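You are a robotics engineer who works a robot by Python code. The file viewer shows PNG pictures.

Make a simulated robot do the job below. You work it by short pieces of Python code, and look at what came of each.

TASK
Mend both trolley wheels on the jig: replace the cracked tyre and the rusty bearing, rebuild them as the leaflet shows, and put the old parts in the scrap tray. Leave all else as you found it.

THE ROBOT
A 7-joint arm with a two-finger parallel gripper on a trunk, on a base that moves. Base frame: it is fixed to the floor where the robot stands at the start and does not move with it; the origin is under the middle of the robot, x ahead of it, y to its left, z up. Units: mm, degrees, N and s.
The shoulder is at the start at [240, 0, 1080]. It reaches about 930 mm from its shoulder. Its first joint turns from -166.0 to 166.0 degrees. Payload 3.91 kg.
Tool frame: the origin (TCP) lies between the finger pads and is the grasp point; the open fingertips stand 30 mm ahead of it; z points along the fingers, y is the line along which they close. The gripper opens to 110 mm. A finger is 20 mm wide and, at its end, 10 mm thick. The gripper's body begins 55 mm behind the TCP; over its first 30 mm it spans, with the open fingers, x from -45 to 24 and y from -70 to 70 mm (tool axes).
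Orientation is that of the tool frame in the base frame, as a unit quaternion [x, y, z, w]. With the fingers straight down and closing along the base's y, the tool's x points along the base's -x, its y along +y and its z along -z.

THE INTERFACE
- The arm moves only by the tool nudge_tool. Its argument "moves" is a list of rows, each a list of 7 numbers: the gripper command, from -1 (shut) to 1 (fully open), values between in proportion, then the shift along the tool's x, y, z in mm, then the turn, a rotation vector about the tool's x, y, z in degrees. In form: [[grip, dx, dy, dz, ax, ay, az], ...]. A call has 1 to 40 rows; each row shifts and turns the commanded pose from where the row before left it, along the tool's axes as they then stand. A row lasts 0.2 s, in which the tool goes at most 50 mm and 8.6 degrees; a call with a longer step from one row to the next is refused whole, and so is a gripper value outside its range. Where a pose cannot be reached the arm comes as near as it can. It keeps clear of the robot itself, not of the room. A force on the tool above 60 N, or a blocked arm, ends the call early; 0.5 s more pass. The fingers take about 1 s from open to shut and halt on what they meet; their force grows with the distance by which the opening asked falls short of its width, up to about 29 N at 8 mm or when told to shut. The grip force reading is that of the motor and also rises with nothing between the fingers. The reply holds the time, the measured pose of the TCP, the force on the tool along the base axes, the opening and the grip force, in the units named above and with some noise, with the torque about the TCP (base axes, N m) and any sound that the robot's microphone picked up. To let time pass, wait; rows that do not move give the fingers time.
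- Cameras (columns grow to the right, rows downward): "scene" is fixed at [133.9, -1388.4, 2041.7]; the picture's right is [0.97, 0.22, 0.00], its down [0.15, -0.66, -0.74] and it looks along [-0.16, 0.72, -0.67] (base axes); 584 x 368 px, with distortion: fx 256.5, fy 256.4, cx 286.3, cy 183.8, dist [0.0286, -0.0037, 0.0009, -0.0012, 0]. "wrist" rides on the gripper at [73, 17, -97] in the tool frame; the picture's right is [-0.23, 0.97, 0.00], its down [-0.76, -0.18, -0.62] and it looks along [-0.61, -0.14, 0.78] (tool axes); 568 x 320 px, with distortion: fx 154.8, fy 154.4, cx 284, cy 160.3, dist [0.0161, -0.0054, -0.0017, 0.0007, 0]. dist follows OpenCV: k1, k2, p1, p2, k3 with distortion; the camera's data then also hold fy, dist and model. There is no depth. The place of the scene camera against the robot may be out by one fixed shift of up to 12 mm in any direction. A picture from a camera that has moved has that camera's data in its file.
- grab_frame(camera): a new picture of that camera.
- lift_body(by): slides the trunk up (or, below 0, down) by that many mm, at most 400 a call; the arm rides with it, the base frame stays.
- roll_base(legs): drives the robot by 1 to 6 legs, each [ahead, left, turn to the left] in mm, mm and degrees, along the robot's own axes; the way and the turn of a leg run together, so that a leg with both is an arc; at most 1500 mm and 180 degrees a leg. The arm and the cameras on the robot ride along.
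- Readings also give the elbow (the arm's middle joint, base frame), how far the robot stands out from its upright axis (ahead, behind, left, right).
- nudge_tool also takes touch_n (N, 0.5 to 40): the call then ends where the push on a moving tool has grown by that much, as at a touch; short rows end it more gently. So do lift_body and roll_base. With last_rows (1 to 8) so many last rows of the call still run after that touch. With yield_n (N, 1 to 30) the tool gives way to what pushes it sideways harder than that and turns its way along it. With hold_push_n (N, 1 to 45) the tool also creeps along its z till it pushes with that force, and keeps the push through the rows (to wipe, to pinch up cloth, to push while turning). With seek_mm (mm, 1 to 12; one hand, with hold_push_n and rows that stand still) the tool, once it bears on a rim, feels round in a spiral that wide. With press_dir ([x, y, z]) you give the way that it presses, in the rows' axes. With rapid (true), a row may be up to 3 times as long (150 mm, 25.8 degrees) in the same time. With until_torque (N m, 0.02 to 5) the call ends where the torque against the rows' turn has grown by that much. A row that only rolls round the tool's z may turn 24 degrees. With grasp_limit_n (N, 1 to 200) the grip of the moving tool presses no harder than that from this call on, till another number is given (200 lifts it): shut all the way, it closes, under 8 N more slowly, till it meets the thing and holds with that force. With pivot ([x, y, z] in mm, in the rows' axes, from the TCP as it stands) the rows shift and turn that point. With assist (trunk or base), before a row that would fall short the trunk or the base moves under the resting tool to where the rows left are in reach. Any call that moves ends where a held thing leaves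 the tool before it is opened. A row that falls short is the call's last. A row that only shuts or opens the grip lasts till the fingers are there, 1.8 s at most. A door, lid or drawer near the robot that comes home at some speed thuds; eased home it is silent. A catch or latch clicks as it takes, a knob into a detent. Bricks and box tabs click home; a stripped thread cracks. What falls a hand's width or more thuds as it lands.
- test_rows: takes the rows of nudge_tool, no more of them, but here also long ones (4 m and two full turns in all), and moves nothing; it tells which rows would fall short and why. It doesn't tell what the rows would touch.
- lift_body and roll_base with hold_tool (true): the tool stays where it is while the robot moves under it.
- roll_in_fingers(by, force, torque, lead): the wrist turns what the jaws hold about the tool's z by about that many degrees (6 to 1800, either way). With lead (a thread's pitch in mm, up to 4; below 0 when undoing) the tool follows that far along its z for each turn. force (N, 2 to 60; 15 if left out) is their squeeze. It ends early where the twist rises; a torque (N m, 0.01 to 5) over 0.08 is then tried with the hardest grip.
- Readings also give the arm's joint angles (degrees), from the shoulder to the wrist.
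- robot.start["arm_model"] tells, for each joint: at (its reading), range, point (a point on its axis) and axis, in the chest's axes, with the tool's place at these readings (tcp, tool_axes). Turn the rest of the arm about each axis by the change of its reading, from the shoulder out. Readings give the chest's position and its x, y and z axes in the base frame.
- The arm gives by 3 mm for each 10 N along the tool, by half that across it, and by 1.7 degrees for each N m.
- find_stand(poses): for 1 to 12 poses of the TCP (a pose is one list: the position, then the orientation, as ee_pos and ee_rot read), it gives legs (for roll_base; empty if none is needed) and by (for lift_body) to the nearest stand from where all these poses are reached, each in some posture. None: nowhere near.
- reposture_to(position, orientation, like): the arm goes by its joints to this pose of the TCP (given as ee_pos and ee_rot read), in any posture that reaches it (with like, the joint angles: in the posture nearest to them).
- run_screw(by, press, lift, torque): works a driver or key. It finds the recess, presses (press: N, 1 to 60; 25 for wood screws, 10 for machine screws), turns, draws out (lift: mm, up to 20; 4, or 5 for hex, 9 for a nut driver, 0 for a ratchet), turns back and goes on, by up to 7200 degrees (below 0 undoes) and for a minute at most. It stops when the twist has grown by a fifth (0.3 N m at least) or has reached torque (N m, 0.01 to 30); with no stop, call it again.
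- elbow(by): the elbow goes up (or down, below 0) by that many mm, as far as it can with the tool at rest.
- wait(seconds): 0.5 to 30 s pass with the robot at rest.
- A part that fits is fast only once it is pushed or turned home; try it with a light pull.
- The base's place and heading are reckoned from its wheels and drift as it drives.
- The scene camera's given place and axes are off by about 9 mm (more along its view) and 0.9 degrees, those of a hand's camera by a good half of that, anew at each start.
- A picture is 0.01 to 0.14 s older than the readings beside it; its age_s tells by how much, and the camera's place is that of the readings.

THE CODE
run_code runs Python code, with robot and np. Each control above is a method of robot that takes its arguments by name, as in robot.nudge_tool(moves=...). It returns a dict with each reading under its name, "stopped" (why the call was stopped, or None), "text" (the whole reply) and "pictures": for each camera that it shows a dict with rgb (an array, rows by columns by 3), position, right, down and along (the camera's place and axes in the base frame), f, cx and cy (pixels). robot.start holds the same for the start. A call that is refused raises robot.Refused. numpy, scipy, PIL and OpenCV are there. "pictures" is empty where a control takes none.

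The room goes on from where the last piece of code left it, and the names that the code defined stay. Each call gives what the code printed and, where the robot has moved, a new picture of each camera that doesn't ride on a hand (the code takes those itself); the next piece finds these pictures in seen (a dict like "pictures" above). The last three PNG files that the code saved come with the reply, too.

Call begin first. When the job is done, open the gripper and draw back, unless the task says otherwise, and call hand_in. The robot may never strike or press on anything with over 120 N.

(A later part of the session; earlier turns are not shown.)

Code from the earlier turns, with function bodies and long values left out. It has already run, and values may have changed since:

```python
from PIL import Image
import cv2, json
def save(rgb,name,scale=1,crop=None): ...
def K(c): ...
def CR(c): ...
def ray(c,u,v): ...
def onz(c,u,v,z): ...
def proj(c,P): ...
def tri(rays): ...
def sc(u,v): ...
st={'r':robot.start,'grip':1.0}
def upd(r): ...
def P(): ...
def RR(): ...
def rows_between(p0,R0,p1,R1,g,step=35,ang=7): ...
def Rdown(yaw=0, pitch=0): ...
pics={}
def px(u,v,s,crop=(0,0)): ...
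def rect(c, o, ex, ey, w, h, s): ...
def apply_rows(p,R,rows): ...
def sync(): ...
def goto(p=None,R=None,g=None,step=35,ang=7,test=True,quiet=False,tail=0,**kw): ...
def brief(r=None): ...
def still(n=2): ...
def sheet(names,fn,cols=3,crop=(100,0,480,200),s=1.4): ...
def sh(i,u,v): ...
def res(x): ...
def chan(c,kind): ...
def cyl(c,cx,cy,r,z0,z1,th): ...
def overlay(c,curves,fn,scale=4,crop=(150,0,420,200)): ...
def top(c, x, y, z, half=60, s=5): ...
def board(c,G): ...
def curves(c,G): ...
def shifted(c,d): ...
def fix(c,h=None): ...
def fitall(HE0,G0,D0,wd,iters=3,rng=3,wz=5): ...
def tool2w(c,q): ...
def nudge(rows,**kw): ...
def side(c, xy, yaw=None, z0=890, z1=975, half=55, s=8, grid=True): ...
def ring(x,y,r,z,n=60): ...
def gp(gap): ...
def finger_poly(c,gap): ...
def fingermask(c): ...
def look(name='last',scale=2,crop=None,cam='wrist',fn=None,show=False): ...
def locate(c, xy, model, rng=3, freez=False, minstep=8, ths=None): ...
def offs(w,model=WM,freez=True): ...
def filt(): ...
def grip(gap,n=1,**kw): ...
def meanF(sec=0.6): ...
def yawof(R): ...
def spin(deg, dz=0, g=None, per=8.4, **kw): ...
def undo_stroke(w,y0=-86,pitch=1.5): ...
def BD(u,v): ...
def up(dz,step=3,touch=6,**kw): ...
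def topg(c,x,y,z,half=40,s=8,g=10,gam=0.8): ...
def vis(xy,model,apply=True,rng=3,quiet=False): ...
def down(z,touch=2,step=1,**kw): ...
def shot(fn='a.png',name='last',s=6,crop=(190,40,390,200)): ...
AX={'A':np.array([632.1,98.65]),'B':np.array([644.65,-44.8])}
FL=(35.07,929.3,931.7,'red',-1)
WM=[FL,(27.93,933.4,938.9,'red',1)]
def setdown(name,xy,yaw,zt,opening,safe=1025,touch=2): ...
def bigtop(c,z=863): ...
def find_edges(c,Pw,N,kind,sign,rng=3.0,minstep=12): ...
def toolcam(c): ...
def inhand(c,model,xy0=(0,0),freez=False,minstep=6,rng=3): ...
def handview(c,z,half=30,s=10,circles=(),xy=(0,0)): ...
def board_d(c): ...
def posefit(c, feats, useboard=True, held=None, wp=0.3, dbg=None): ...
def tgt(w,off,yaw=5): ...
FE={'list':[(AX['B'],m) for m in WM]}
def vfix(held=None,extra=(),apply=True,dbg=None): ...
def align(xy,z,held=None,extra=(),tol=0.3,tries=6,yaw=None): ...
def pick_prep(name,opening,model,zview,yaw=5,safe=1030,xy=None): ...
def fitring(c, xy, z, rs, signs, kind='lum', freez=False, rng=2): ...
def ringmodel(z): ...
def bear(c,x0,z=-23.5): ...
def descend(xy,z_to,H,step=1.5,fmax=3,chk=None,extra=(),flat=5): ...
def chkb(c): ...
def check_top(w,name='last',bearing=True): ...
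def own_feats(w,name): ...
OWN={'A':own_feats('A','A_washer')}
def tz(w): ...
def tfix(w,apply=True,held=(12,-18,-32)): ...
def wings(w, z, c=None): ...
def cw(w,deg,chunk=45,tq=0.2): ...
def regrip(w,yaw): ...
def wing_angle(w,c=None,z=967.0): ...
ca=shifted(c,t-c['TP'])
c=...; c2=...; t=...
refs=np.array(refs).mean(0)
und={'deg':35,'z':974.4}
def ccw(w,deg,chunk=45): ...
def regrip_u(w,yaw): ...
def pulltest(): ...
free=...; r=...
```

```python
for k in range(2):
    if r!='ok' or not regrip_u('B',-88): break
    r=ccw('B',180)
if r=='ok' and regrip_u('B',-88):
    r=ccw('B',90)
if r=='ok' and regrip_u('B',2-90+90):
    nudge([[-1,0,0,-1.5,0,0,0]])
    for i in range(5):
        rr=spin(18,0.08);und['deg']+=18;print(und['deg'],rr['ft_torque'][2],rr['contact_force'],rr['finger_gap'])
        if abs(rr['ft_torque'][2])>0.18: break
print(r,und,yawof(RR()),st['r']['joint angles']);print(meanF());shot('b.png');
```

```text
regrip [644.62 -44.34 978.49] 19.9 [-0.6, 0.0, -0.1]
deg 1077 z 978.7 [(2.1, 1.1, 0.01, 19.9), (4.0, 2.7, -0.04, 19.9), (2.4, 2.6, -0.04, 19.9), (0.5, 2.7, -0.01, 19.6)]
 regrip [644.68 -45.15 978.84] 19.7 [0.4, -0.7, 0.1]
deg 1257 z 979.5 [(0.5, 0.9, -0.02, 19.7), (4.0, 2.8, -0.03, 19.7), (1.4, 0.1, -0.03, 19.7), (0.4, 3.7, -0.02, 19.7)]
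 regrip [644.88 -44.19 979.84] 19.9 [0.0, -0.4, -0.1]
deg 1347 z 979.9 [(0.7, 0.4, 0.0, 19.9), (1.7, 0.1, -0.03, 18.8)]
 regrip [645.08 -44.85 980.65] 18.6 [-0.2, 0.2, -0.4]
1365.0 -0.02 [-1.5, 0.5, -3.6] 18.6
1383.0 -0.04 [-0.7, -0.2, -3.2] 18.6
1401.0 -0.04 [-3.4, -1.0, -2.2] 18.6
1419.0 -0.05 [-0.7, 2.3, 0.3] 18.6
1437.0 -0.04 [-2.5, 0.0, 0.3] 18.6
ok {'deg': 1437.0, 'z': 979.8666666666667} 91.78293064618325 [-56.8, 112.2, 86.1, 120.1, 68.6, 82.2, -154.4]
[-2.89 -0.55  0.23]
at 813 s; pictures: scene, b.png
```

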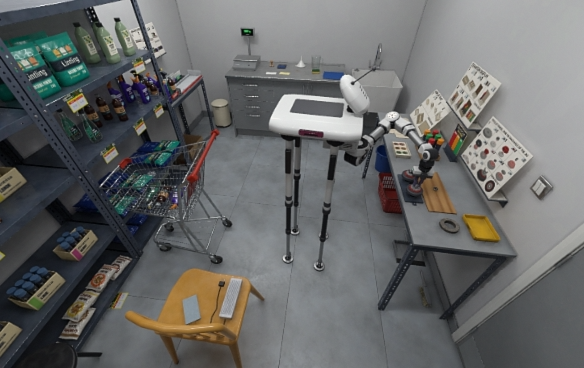

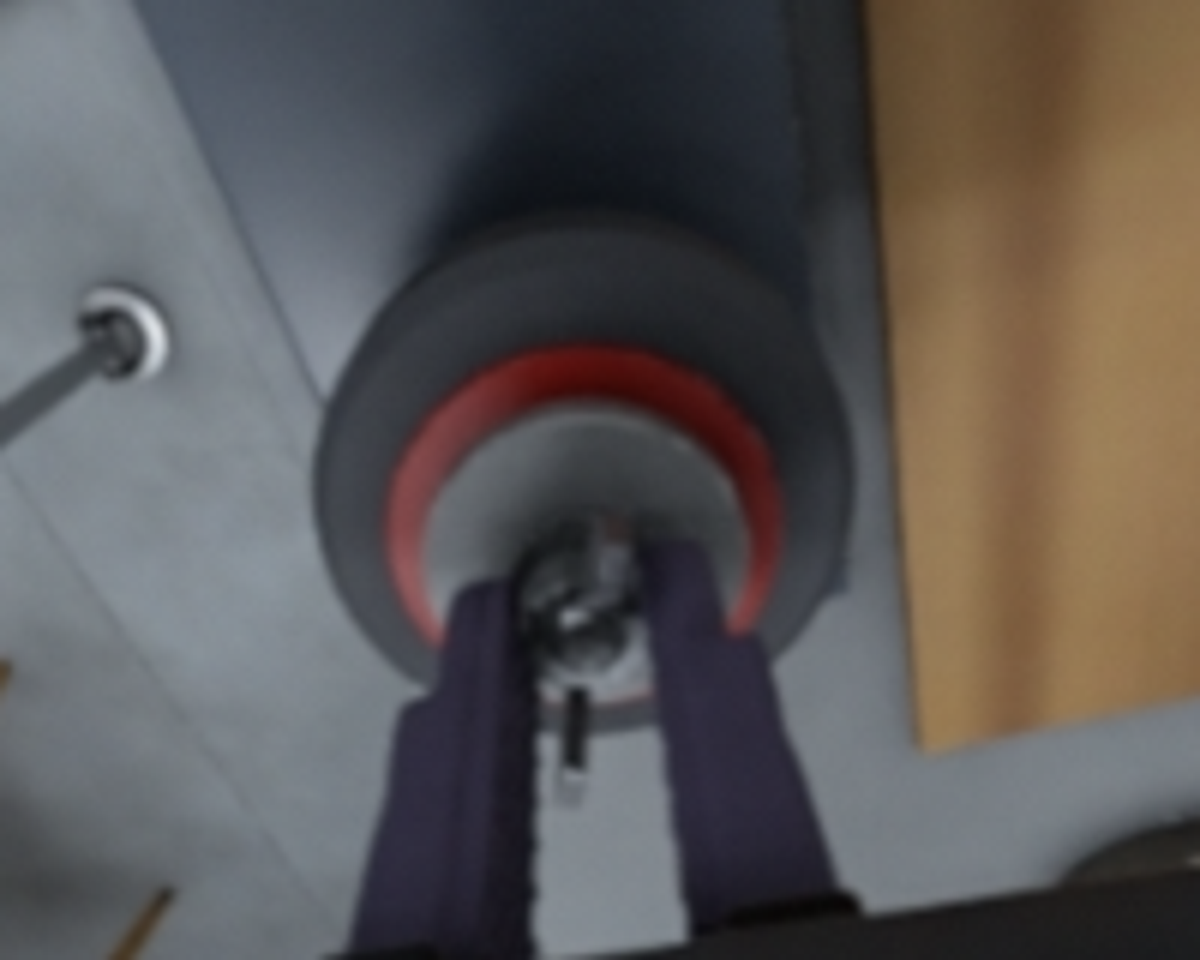

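```python
free=pulltest()
if not free:
    assert regrip_u('B',-108)
    nudge([[-1,0,0,-1.5,0,0,0]])
    for i in range(6):
        rr=spin(12,0.05);F=meanF(0.5);print(i,rr['ft_torque'][2],F,rr['finger_gap'],tfix('B',False))
        if abs(rr['ft_torque'][2])>0.18: break
    free=pulltest()
print(free);shot('b.png');
```

```text
pull [-3.18 -1.01 -7.15] False
 regrip [644.12 -44.62 979.96] 20.1 [2.2, -0.8, 0.5]
0 -0.04 [ 1.35 -3.24 -2.51] 20.1 [644.71 -44.9  980.4 ]
1 -0.01 [ 1.88 -2.85 -1.41] 20.1 [644.65 -44.96 980.25]
2 0.01 [ 0.38 -0.03 -0.35] 20.1 [644.37 -44.68 981.87]
3 0.02 [ 2.64 -0.65 -0.36] 20.1 [644.16 -45.08 981.73]
4 -0.01 [ 1.38 -2.14 -0.42] 20.1 [644.59 -44.77 981.3 ]
5 0.01 [-0.05  0.13 -0.37] 20.1 [644.53 -44.89 982.15]
  pull [-0.3  -0.1  -0.34] True
True
at 830 s; pictures: scene, b.png
```

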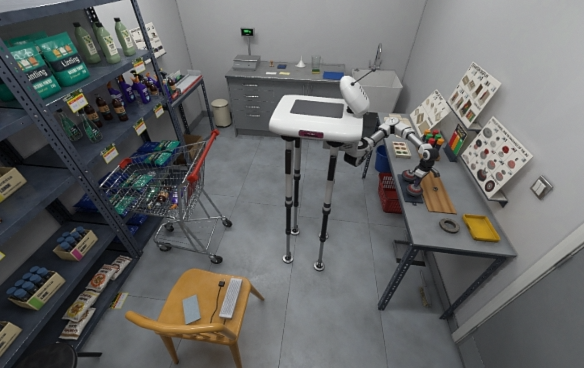

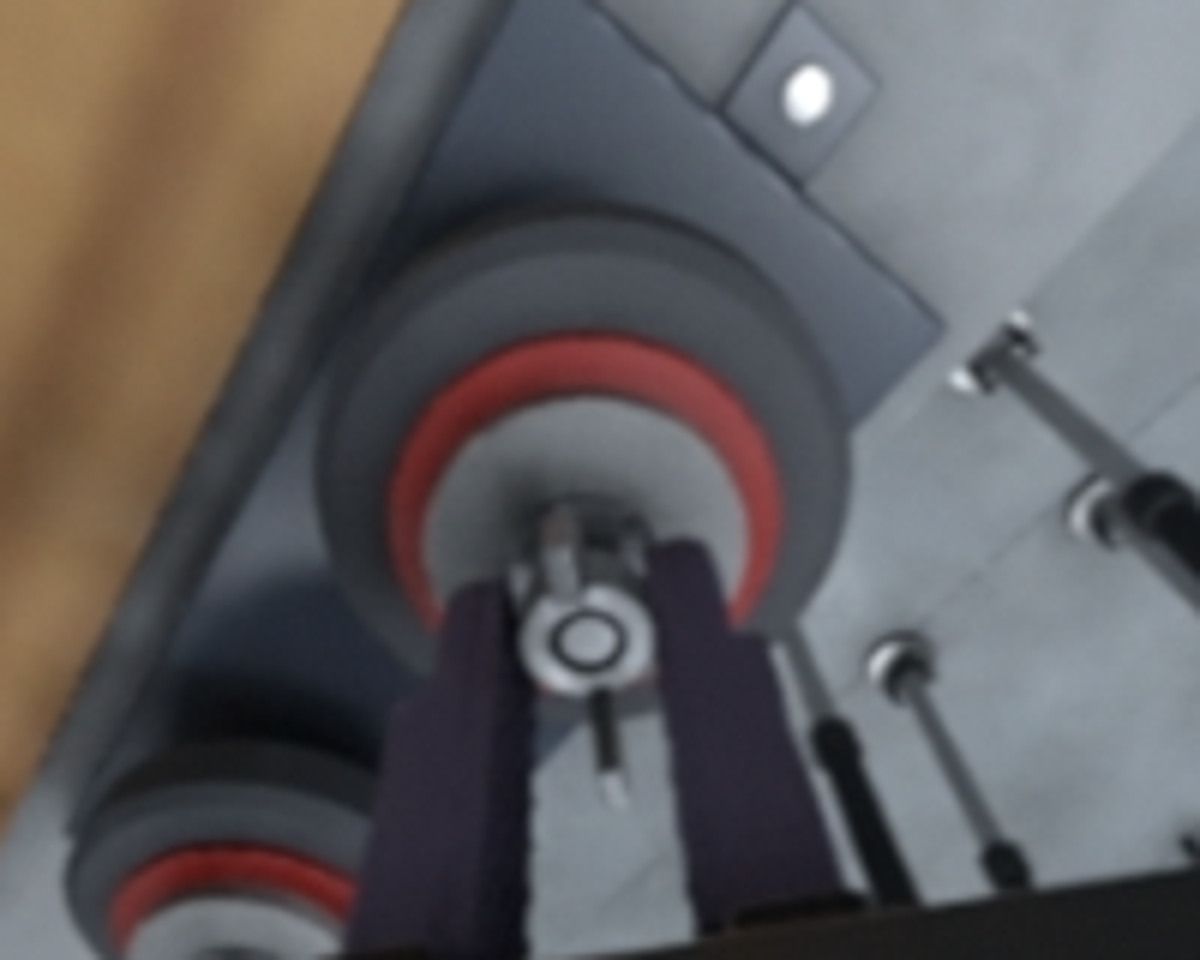

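```python
r=up(22,2,6);assert not r['stopped']
c=setdown('nutB',BD(-35,85),5,899.5,42,safe=1022)
save(c['rgb'],'a.png',4,(130,0,450,200))
goto([*AX['B'],1020],Rdown(5),g=gp(36),quiet=True)
goto([*AX['B'],985],step=15,tail=2,quiet=True);print(tfix('B',held=None))
goto([*AX['B'],975],step=5,tail=2,quiet=True);print(tfix('B',held=None))
c=fix(pics['last']);c2=shifted(c,st['cp']-c['TP']);im=topg(c2,*AX['B'],964.6,15,16,5);cv2.circle(im,(240,240),64,(255,255,0),1);Image.fromarray(im).save('c.png')
print(descend(AX['B'],966,(12,-18,-32),fmax=1.2))
shot('b.png');
```

```text
t 832.3 pos [644.5, -44.4, 1005.9] cmd [644.1, -44.6, 1006.2] yaw -35.9 z [-0.004, -0.001, -1.0] F [0.0, 0.0, 0.4] T [-0.01, -0.01, -0.02] gap 20.1 gf 29.2 stop None
t 838.5 pos [744.1, 122.0, 899.8] cmd [744.8, 121.6, 899.8] yaw 4.8 z [-0.006, 0.004, -1.0] F [0.1, 0.4, 0.1] T [-0.02, 0.02, 0.02] gap 20.1 gf 28.8 stop stopped in row 8: the force on the tool changed by as much as was asked; the commanded pose now lies on the row's line, as far along as the tool got
    stopped in row 8: the force on the tool changed by as much as was asked; the commanded pose now lies on the row's line, as far along as the tool got
[644.92 -45.53 985.01]
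[645.62 -44.81 974.88]
z 973.4 err [-0.02  0.65] tz 973.0 F [ 0.08 -0.11 -0.06] 
z 971.9 err [-0.08  0.56] tz 972.1 F [-0.05 -0.03  0.35] 
z 970.4 err [ 0.08 -0.34] tz 971.0 F [ 0.37 -0.02 -0.49] 
z 968.9 err [-0.03 -0.16] tz 969.8 F [ 0.11 -0.04  2.97] 
force
at 850 s; pictures: scene, a.png, c.png, b.png
```

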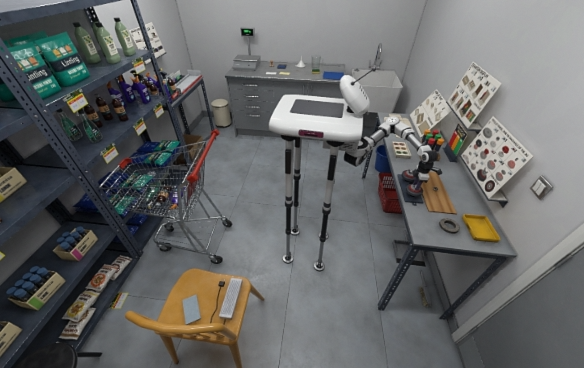

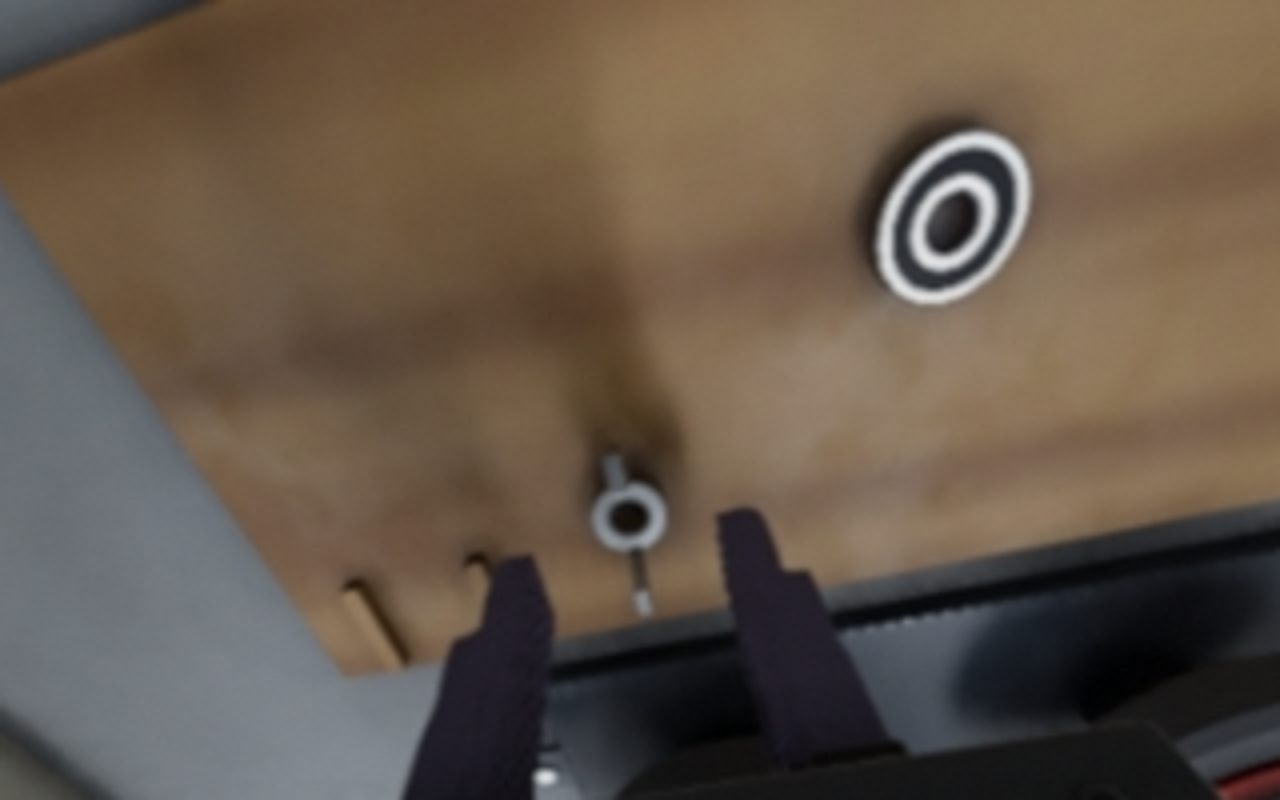

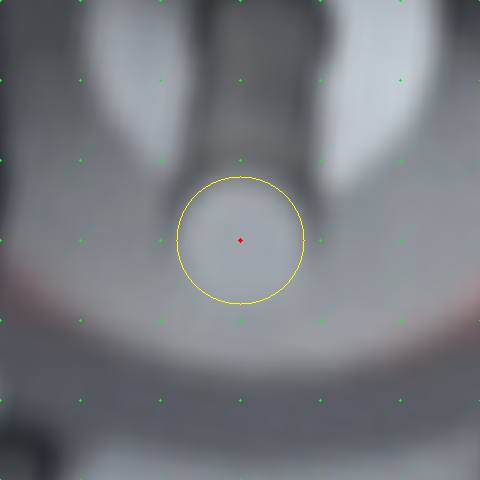

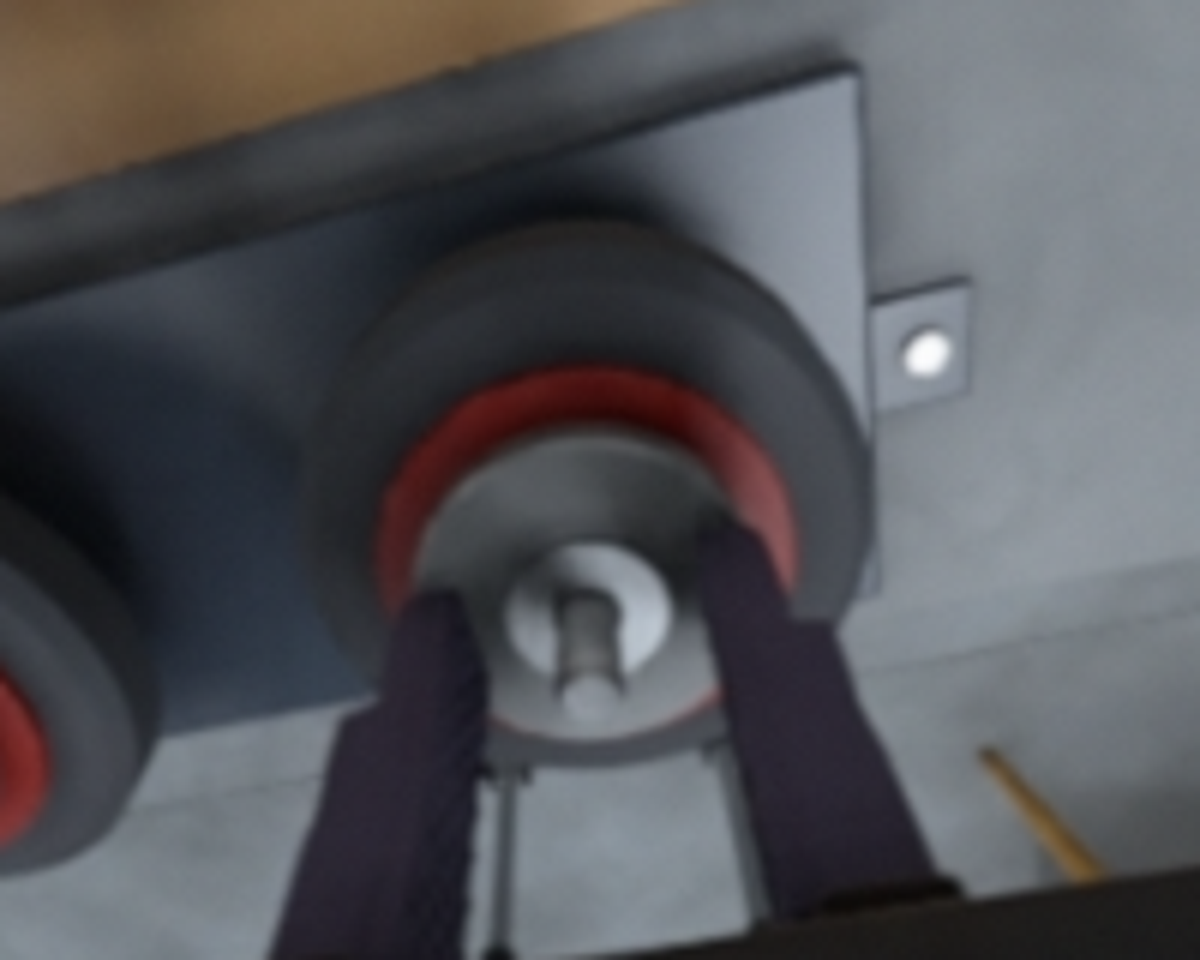

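```python
goto(st['cp']+[0,0,1.1],test=False,quiet=True,tail=1);print(meanF())
grip(0,2);brief();look('washB_ref')
r=up(31,2,4);assert not r['stopped']
shot('a.png','washB_held')
assert 23.5<st['r']['finger_gap']<26
c=setdown('washB',(714.8,209.5),5,906.3,36,safe=1015,touch=1.5)
Image.fromarray(topg(c,714.8,209.5,879,30,10,5)).save('b.png')
goto([*AX['B'],1015],Rdown(5),g=gp(66),quiet=True)
goto([*AX['B'],975],step=15,tail=2,quiet=True);print(tfix('B',held=None))
goto([*AX['B'],966],step=5,tail=2,quiet=True);print(tfix('B',held=None))
goto([*AX['B'],962.3],step=2,tail=2,quiet=True);print(tfix('B',held=None),meanF())
shot('c.png');
```

```text
[ 0.25 -0.11 -0.09]
t 852.5 pos [644.7, -45.1, 969.5] cmd [644.6, -44.8, 970.0] yaw 5.0 z [-0.002, 0.002, -1.0] F [0.9, 0.2, 1.3] T [-0.01, -0.02, 0.0] gap 24.7 gf 29.2 stop None
    mean force: [-0.03, -0.06, 0.34]
t 856.2 pos [643.8, -44.0, 1000.1] cmd [644.6, -44.8, 1001.0] yaw 5.0 z [-0.0, 0.002, -1.0] F [-0.2, 0.4, 0.0] T [-0.01, 0.0, -0.01] gap 24.7 gf 29.0 stop None
t 863.3 pos [713.7, 209.2, 906.1] cmd [714.8, 209.5, 906.1] yaw 5.0 z [-0.002, 0.002, -1.0] F [0.0, -1.0, -1.4] T [0.03, 0.0, -0.02] gap 24.7 gf 29.1 stop stopped in row 9: the force on the tool changed by as much as was asked; the commanded pose now lies on the row's line, as far along as the tool got
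    stopped in row 9: the force on the tool changed by as much as was asked; the commanded pose now lies on the row's line, as far along as the tool got
[646.43 -44.55 974.08]
[643.94 -44.21 965.78]
[644.24 -45.65 963.57] [0.13 0.26 0.04]
at 872 s; pictures: scene, a.png, b.png, c.png
```

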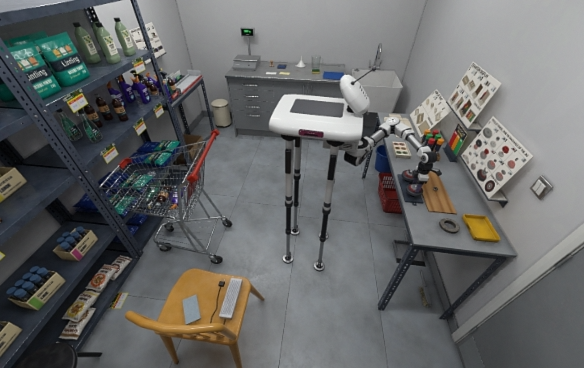

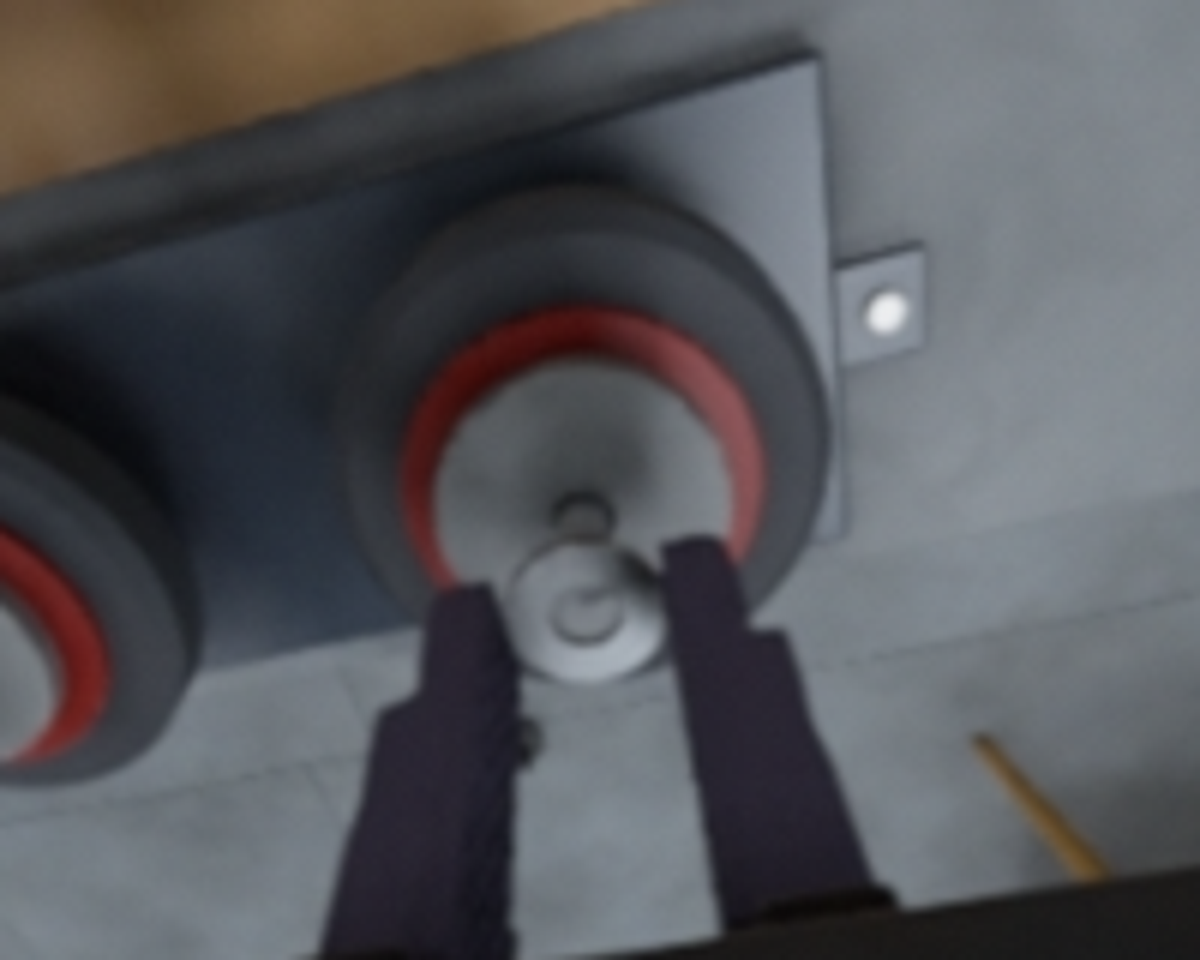

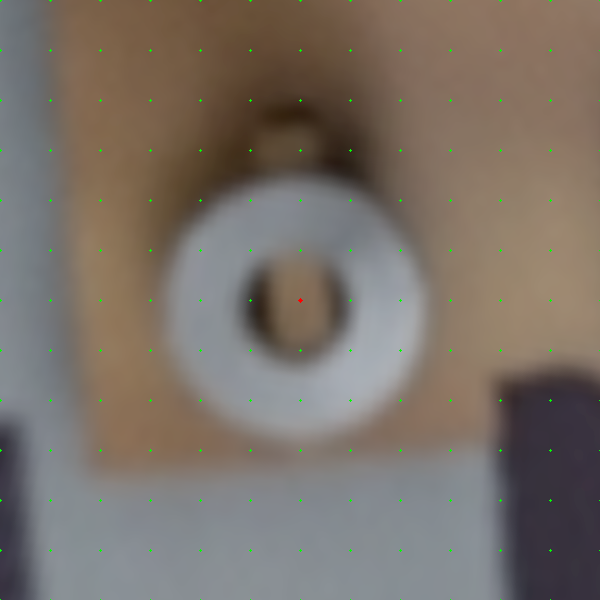

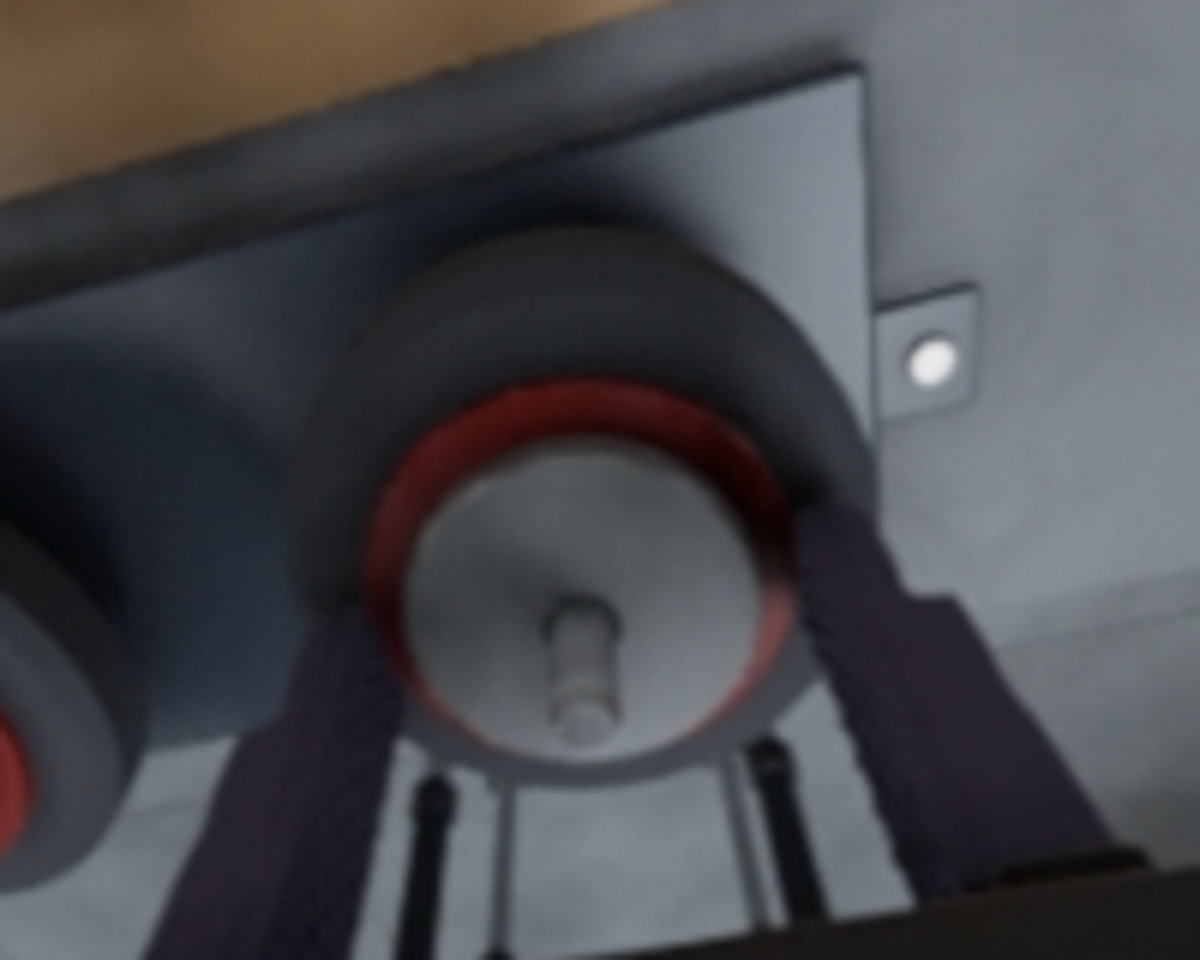

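```python
goto([*AX['B'],962.2],tail=2,quiet=True);print(tfix('B',held=None),meanF())
grip(0,2);brief();look('guardB_ref')
r=up(38,2,5);assert not r['stopped']
c=setdown('guardB',BD(42,160),5,898,70)
goto([*AX['B'],1020],Rdown(5),g=gp(80),quiet=True)
goto([*AX['B'],975],step=15,tail=2,quiet=True);vfix(extra=[(AX['B'],FL)])
goto([*AX['B'],963],step=5,tail=2,quiet=True);vfix(extra=[(AX['B'],FL)])
shot('a.png','B_bearing',s=8,crop=(210,60,370,190));
```

```text
[645.1  -44.35 962.54] [ 0.15  0.05 -0.08]
t 874.5 pos [645.4, -44.9, 962.1] cmd [645.1, -44.4, 962.5] yaw 5.0 z [-0.0, 0.002, -1.0] F [-0.8, 0.8, -0.7] T [-0.01, 0.0, -0.03] gap 54.8 gf 29.1 stop None
    mean force: [-0.12, -0.05, 0.25]
t 878.6 pos [645.0, -44.7, 1001.5] cmd [645.1, -44.4, 1000.5] yaw 5.0 z [-0.0, 0.002, -1.0] F [0.1, 0.0, -1.6] T [0.02, -0.04, -0.03] gap 54.8 gf 29.1 stop None
t 885.9 pos [813.9, 202.9, 898.5] cmd [814.8, 203.1, 898.5] yaw 5.0 z [-0.0, 0.002, -1.0] F [0.3, -1.0, 0.2] T [0.02, -0.02, 0.0] gap 54.8 gf 29.2 stop stopped in row 8: the force on the tool changed by as much as was asked; the commanded pose now lies on the row's line, as far along as the tool got
    stopped in row 8: the force on the tool changed by as much as was asked; the commanded pose now lies on the row's line, as far along as the tool got
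  true [645.33 -45.49 974.44] cmd [644.52 -44.88 974.75] 0.15 [32, 27, 48, 68]
  true [644.54 -45.37 963.06] cmd [644.63 -44.81 963.  ] 0.17 [31, 26, 48, 65]
at 893 s; pictures: scene, a.png
```

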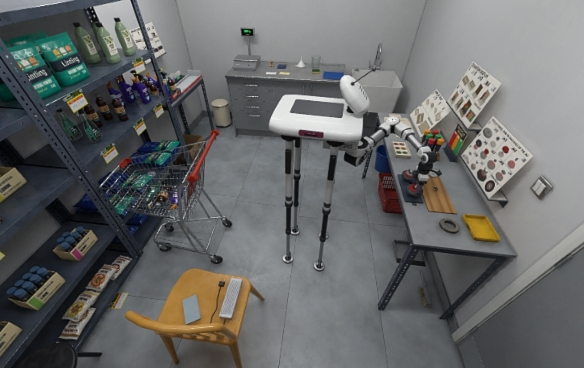

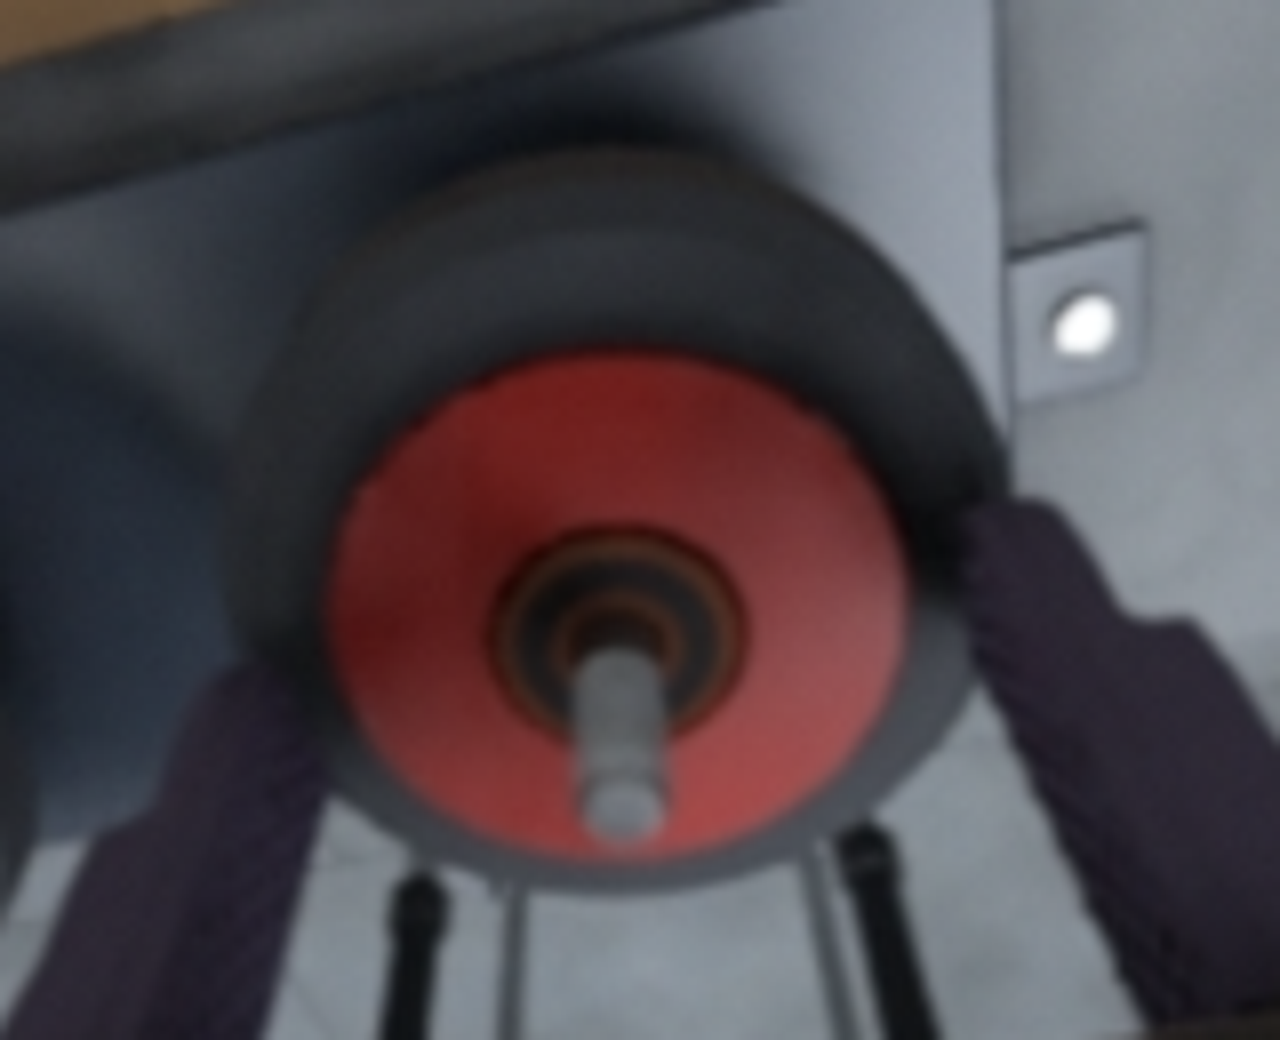

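```python
goto([*AX['B'],967],g=gp(40),step=4,tail=3,quiet=True);vfix(extra=[(AX['B'],FL)])
goto([*AX['B'],964],step=4,tail=2,quiet=True);vfix(extra=[(AX['B'],FL)])
print(descend(AX['B'],957,None,step=1.1,fmax=1.5,extra=[(AX['B'],FL)]))
shot('a.png',s=8,crop=(210,60,370,190));
```

```text
true [645.43 -44.21 966.6 ] cmd [644.64 -44.79 966.98] 0.16 [32, 25, 29, 66]
  true [644.41 -44.35 964.49] cmd [644.65 -44.8  964.  ] 0.13 [31, 26, 29, 66]
z 963.4 err [ 0.04 -0.61] tz 963.7 F [-0.08 -0.08  0.02] 
z 962.3 err [-0.03 -0.57] tz 962.5 F [-0.21 -0.05  0.07] 
z 961.2 err [-0.23  0.34] tz 961.6 F [-0.44 -0.03  0.15] 
z 960.1 err [-0.15  0.53] tz 961.0 F [0.   0.24 2.11] 
force
at 899 s; pictures: scene, a.png
```

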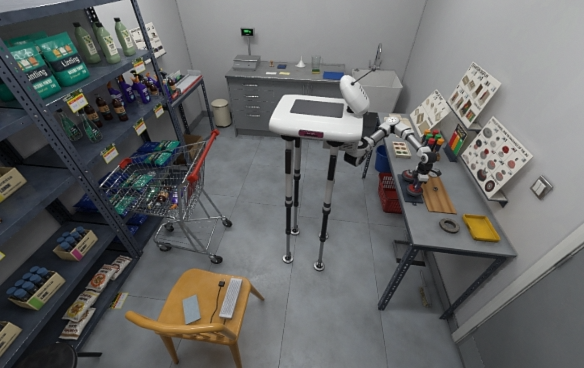

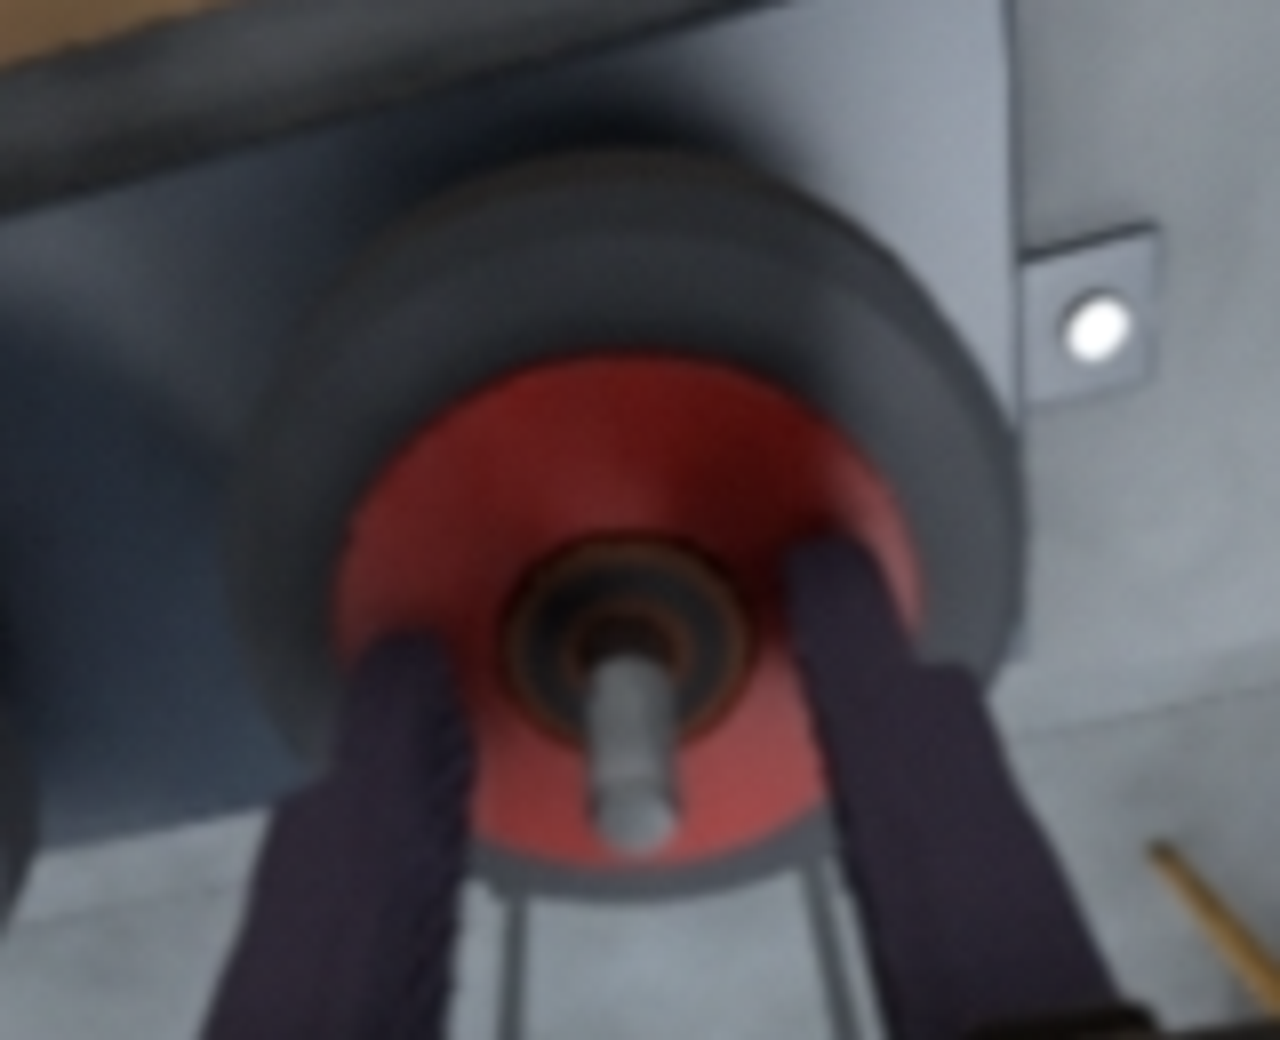

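```python
grip(20,3);brief();print(meanF())
shot('a.png',s=8,crop=(210,60,370,190))
if st['r']['finger_gap']>26:
    for i in range(3):
        goto(st['cp']+[0,0,1.7],test=False,tail=1);print(meanF());vfix(apply=False)
    shot('b.png',s=8,crop=(210,60,370,190))
```

```text
t 900.1 pos [643.9, -44.4, 961.2] cmd [644.6, -44.8, 960.1] yaw 4.9 z [0.0, 0.0, -1.0] F [0.5, -0.6, 2.6] T [0.0, 0.01, 0.01] gap 28.6 gf 25.9 stop None
    mean force: [-0.1, -0.2, 3.15]
[-0.04 -0.22  3.04]
t 901.8 pos [644.3, -44.1, 962.4] cmd [644.3, -44.1, 962.4] yaw 4.9 z [0.0, 0.0, -1.0] F [-0.2, 0.7, -0.2] T [0.02, -0.01, -0.01] gap 19.8 gf 0.0 stop stopped in row 2: the held thing left the tool; the commanded pose is now the measured one
    stopped in row 2: the held thing left the tool; the commanded pose is now the measured one
[-0.14  0.1   0.1 ]
  true [644.96 -44.53 962.07] cmd [644.3 -44.1 962.4] 0.13 [31, 26, 65]
t 902.9 pos [643.8, -44.3, 962.9] cmd [644.0, -44.2, 963.4] yaw 4.9 z [0.002, 0.0, -1.0] F [-0.3, 0.3, 0.1] T [0.0, -0.01, 0.02] gap 19.8 gf 0.0 stop None
[-0.06  0.26  0.04]
  true [645.   -44.81 963.76] cmd [644.02 -44.21 963.43] 0.14 [31, 27, 66]
t 904.0 pos [645.9, -44.0, 964.9] cmd [644.0, -44.2, 965.1] yaw 4.9 z [0.002, 0.0, -1.0] F [-0.8, -1.1, 0.0] T [-0.02, 0.01, -0.02] gap 19.8 gf 0.2 stop None
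[-0.27  0.11 -0.43]
  true [645.02 -44.88 965.27] cmd [644.02 -44.21 965.13] 0.13 [31, 27, 66]
at 905 s; pictures: scene, a.png, b.png
```

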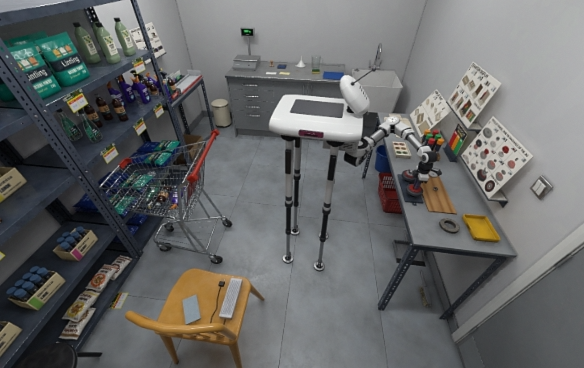

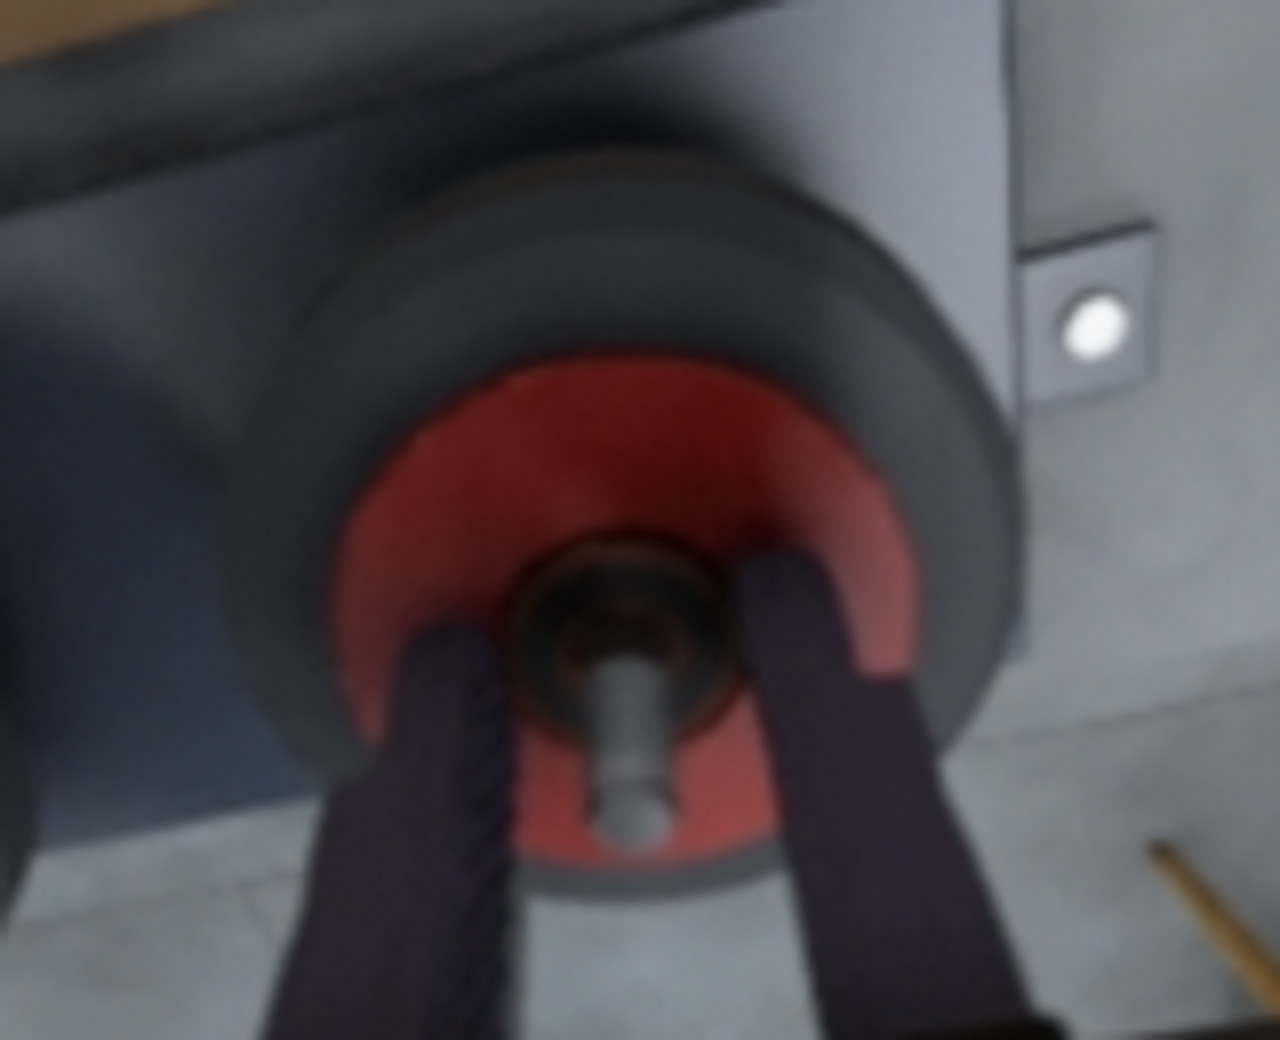

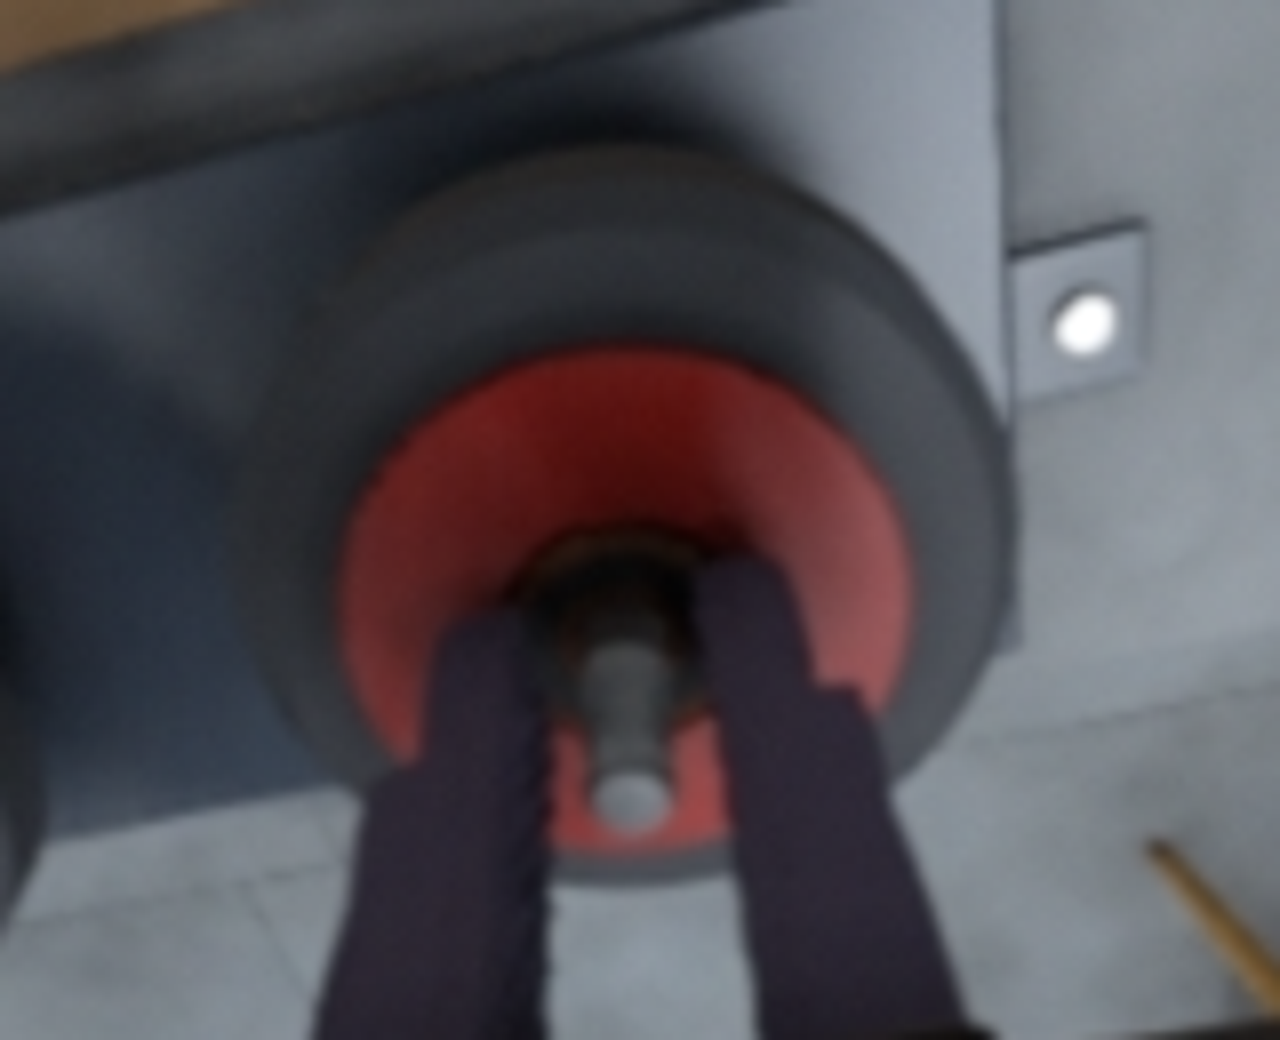

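```python
grip(36,2)
goto([*AX['B'],966],test=False,tail=2,quiet=True);vfix(extra=[(AX['B'],FL)])
goto([*AX['B'],963.5],test=False,tail=2,quiet=True);vfix(extra=[(AX['B'],FL)])
print(descend(AX['B'],957,None,step=1.1,fmax=1.5,extra=[(AX['B'],FL)]))
nudge([[-1,0,0,0,0,0,0]]*2,grasp_limit_n=5);brief();print(meanF(1.0),st['r']['finger_gap'],st['r']['grip_force'])
if st['r']['finger_gap']>26:
    for i in range(4):
        r=goto(st['cp']+[0,0,1.3],test=False,tail=1);vfix(apply=False)
        if r['stopped'] or r['finger_gap']<26: break
shot('b.png',s=8,crop=(210,60,370,190));
```

```text
true [646.   -44.46 965.96] cmd [644.65 -44.8  966.  ] 0.16 [32, 27, 30, 66]
  true [643.9  -44.75 963.98] cmd [644.65 -44.8  963.5 ] 0.14 [31, 27, 30, 66]
z 962.9 err [ 0.5  -0.75] tz 962.0 F [-0.23  0.01 -0.02] 
z 961.8 err [0.19 0.24] tz 961.2 F [0.26 0.18 0.24] 
z 960.7 err [0.17 0.22] tz 961.1 F [ 0.47 -0.01  2.38] 
force
t 912.0 pos [644.9, -44.5, 960.7] cmd [644.6, -44.8, 960.7] yaw 4.8 z [0.0, 0.0, -1.0] F [1.2, 1.0, 3.3] T [0.02, 0.05, -0.02] gap 29.5 gf 4.7 stop None
    mean force: [-0.09, 0.61, 2.88]
[-0.43  0.94  2.52] 29.5 4.8
t 913.5 pos [644.9, -44.5, 960.7] cmd [644.6, -44.8, 962.0] yaw 4.8 z [0.0, 0.0, -1.0] F [0.5, 1.1, 1.2] T [-0.01, -0.01, 0.04] gap 29.5 gf 5.0 stop None
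  true [644.49 -45.66 961.66] cmd [644.64 -44.78 961.98] 0.19 [31, 26, 65]
t 914.6 pos [644.5, -44.5, 961.5] cmd [644.5, -44.5, 961.5] yaw 4.8 z [0.0, 0.0, -1.0] F [0.8, 0.0, 0.3] T [-0.01, 0.02, -0.01] gap 21.7 gf 0.0 stop stopped in row 2: the held thing left the tool; the commanded pose is now the measured one
    stopped in row 2: the held thing left the tool; the commanded pose is now the measured one
  true [644.55 -45.44 963.4 ] cmd [644.5 -44.5 961.5] 0.15 [31, 26, 66]
at 915 s; pictures: scene, b.png
```

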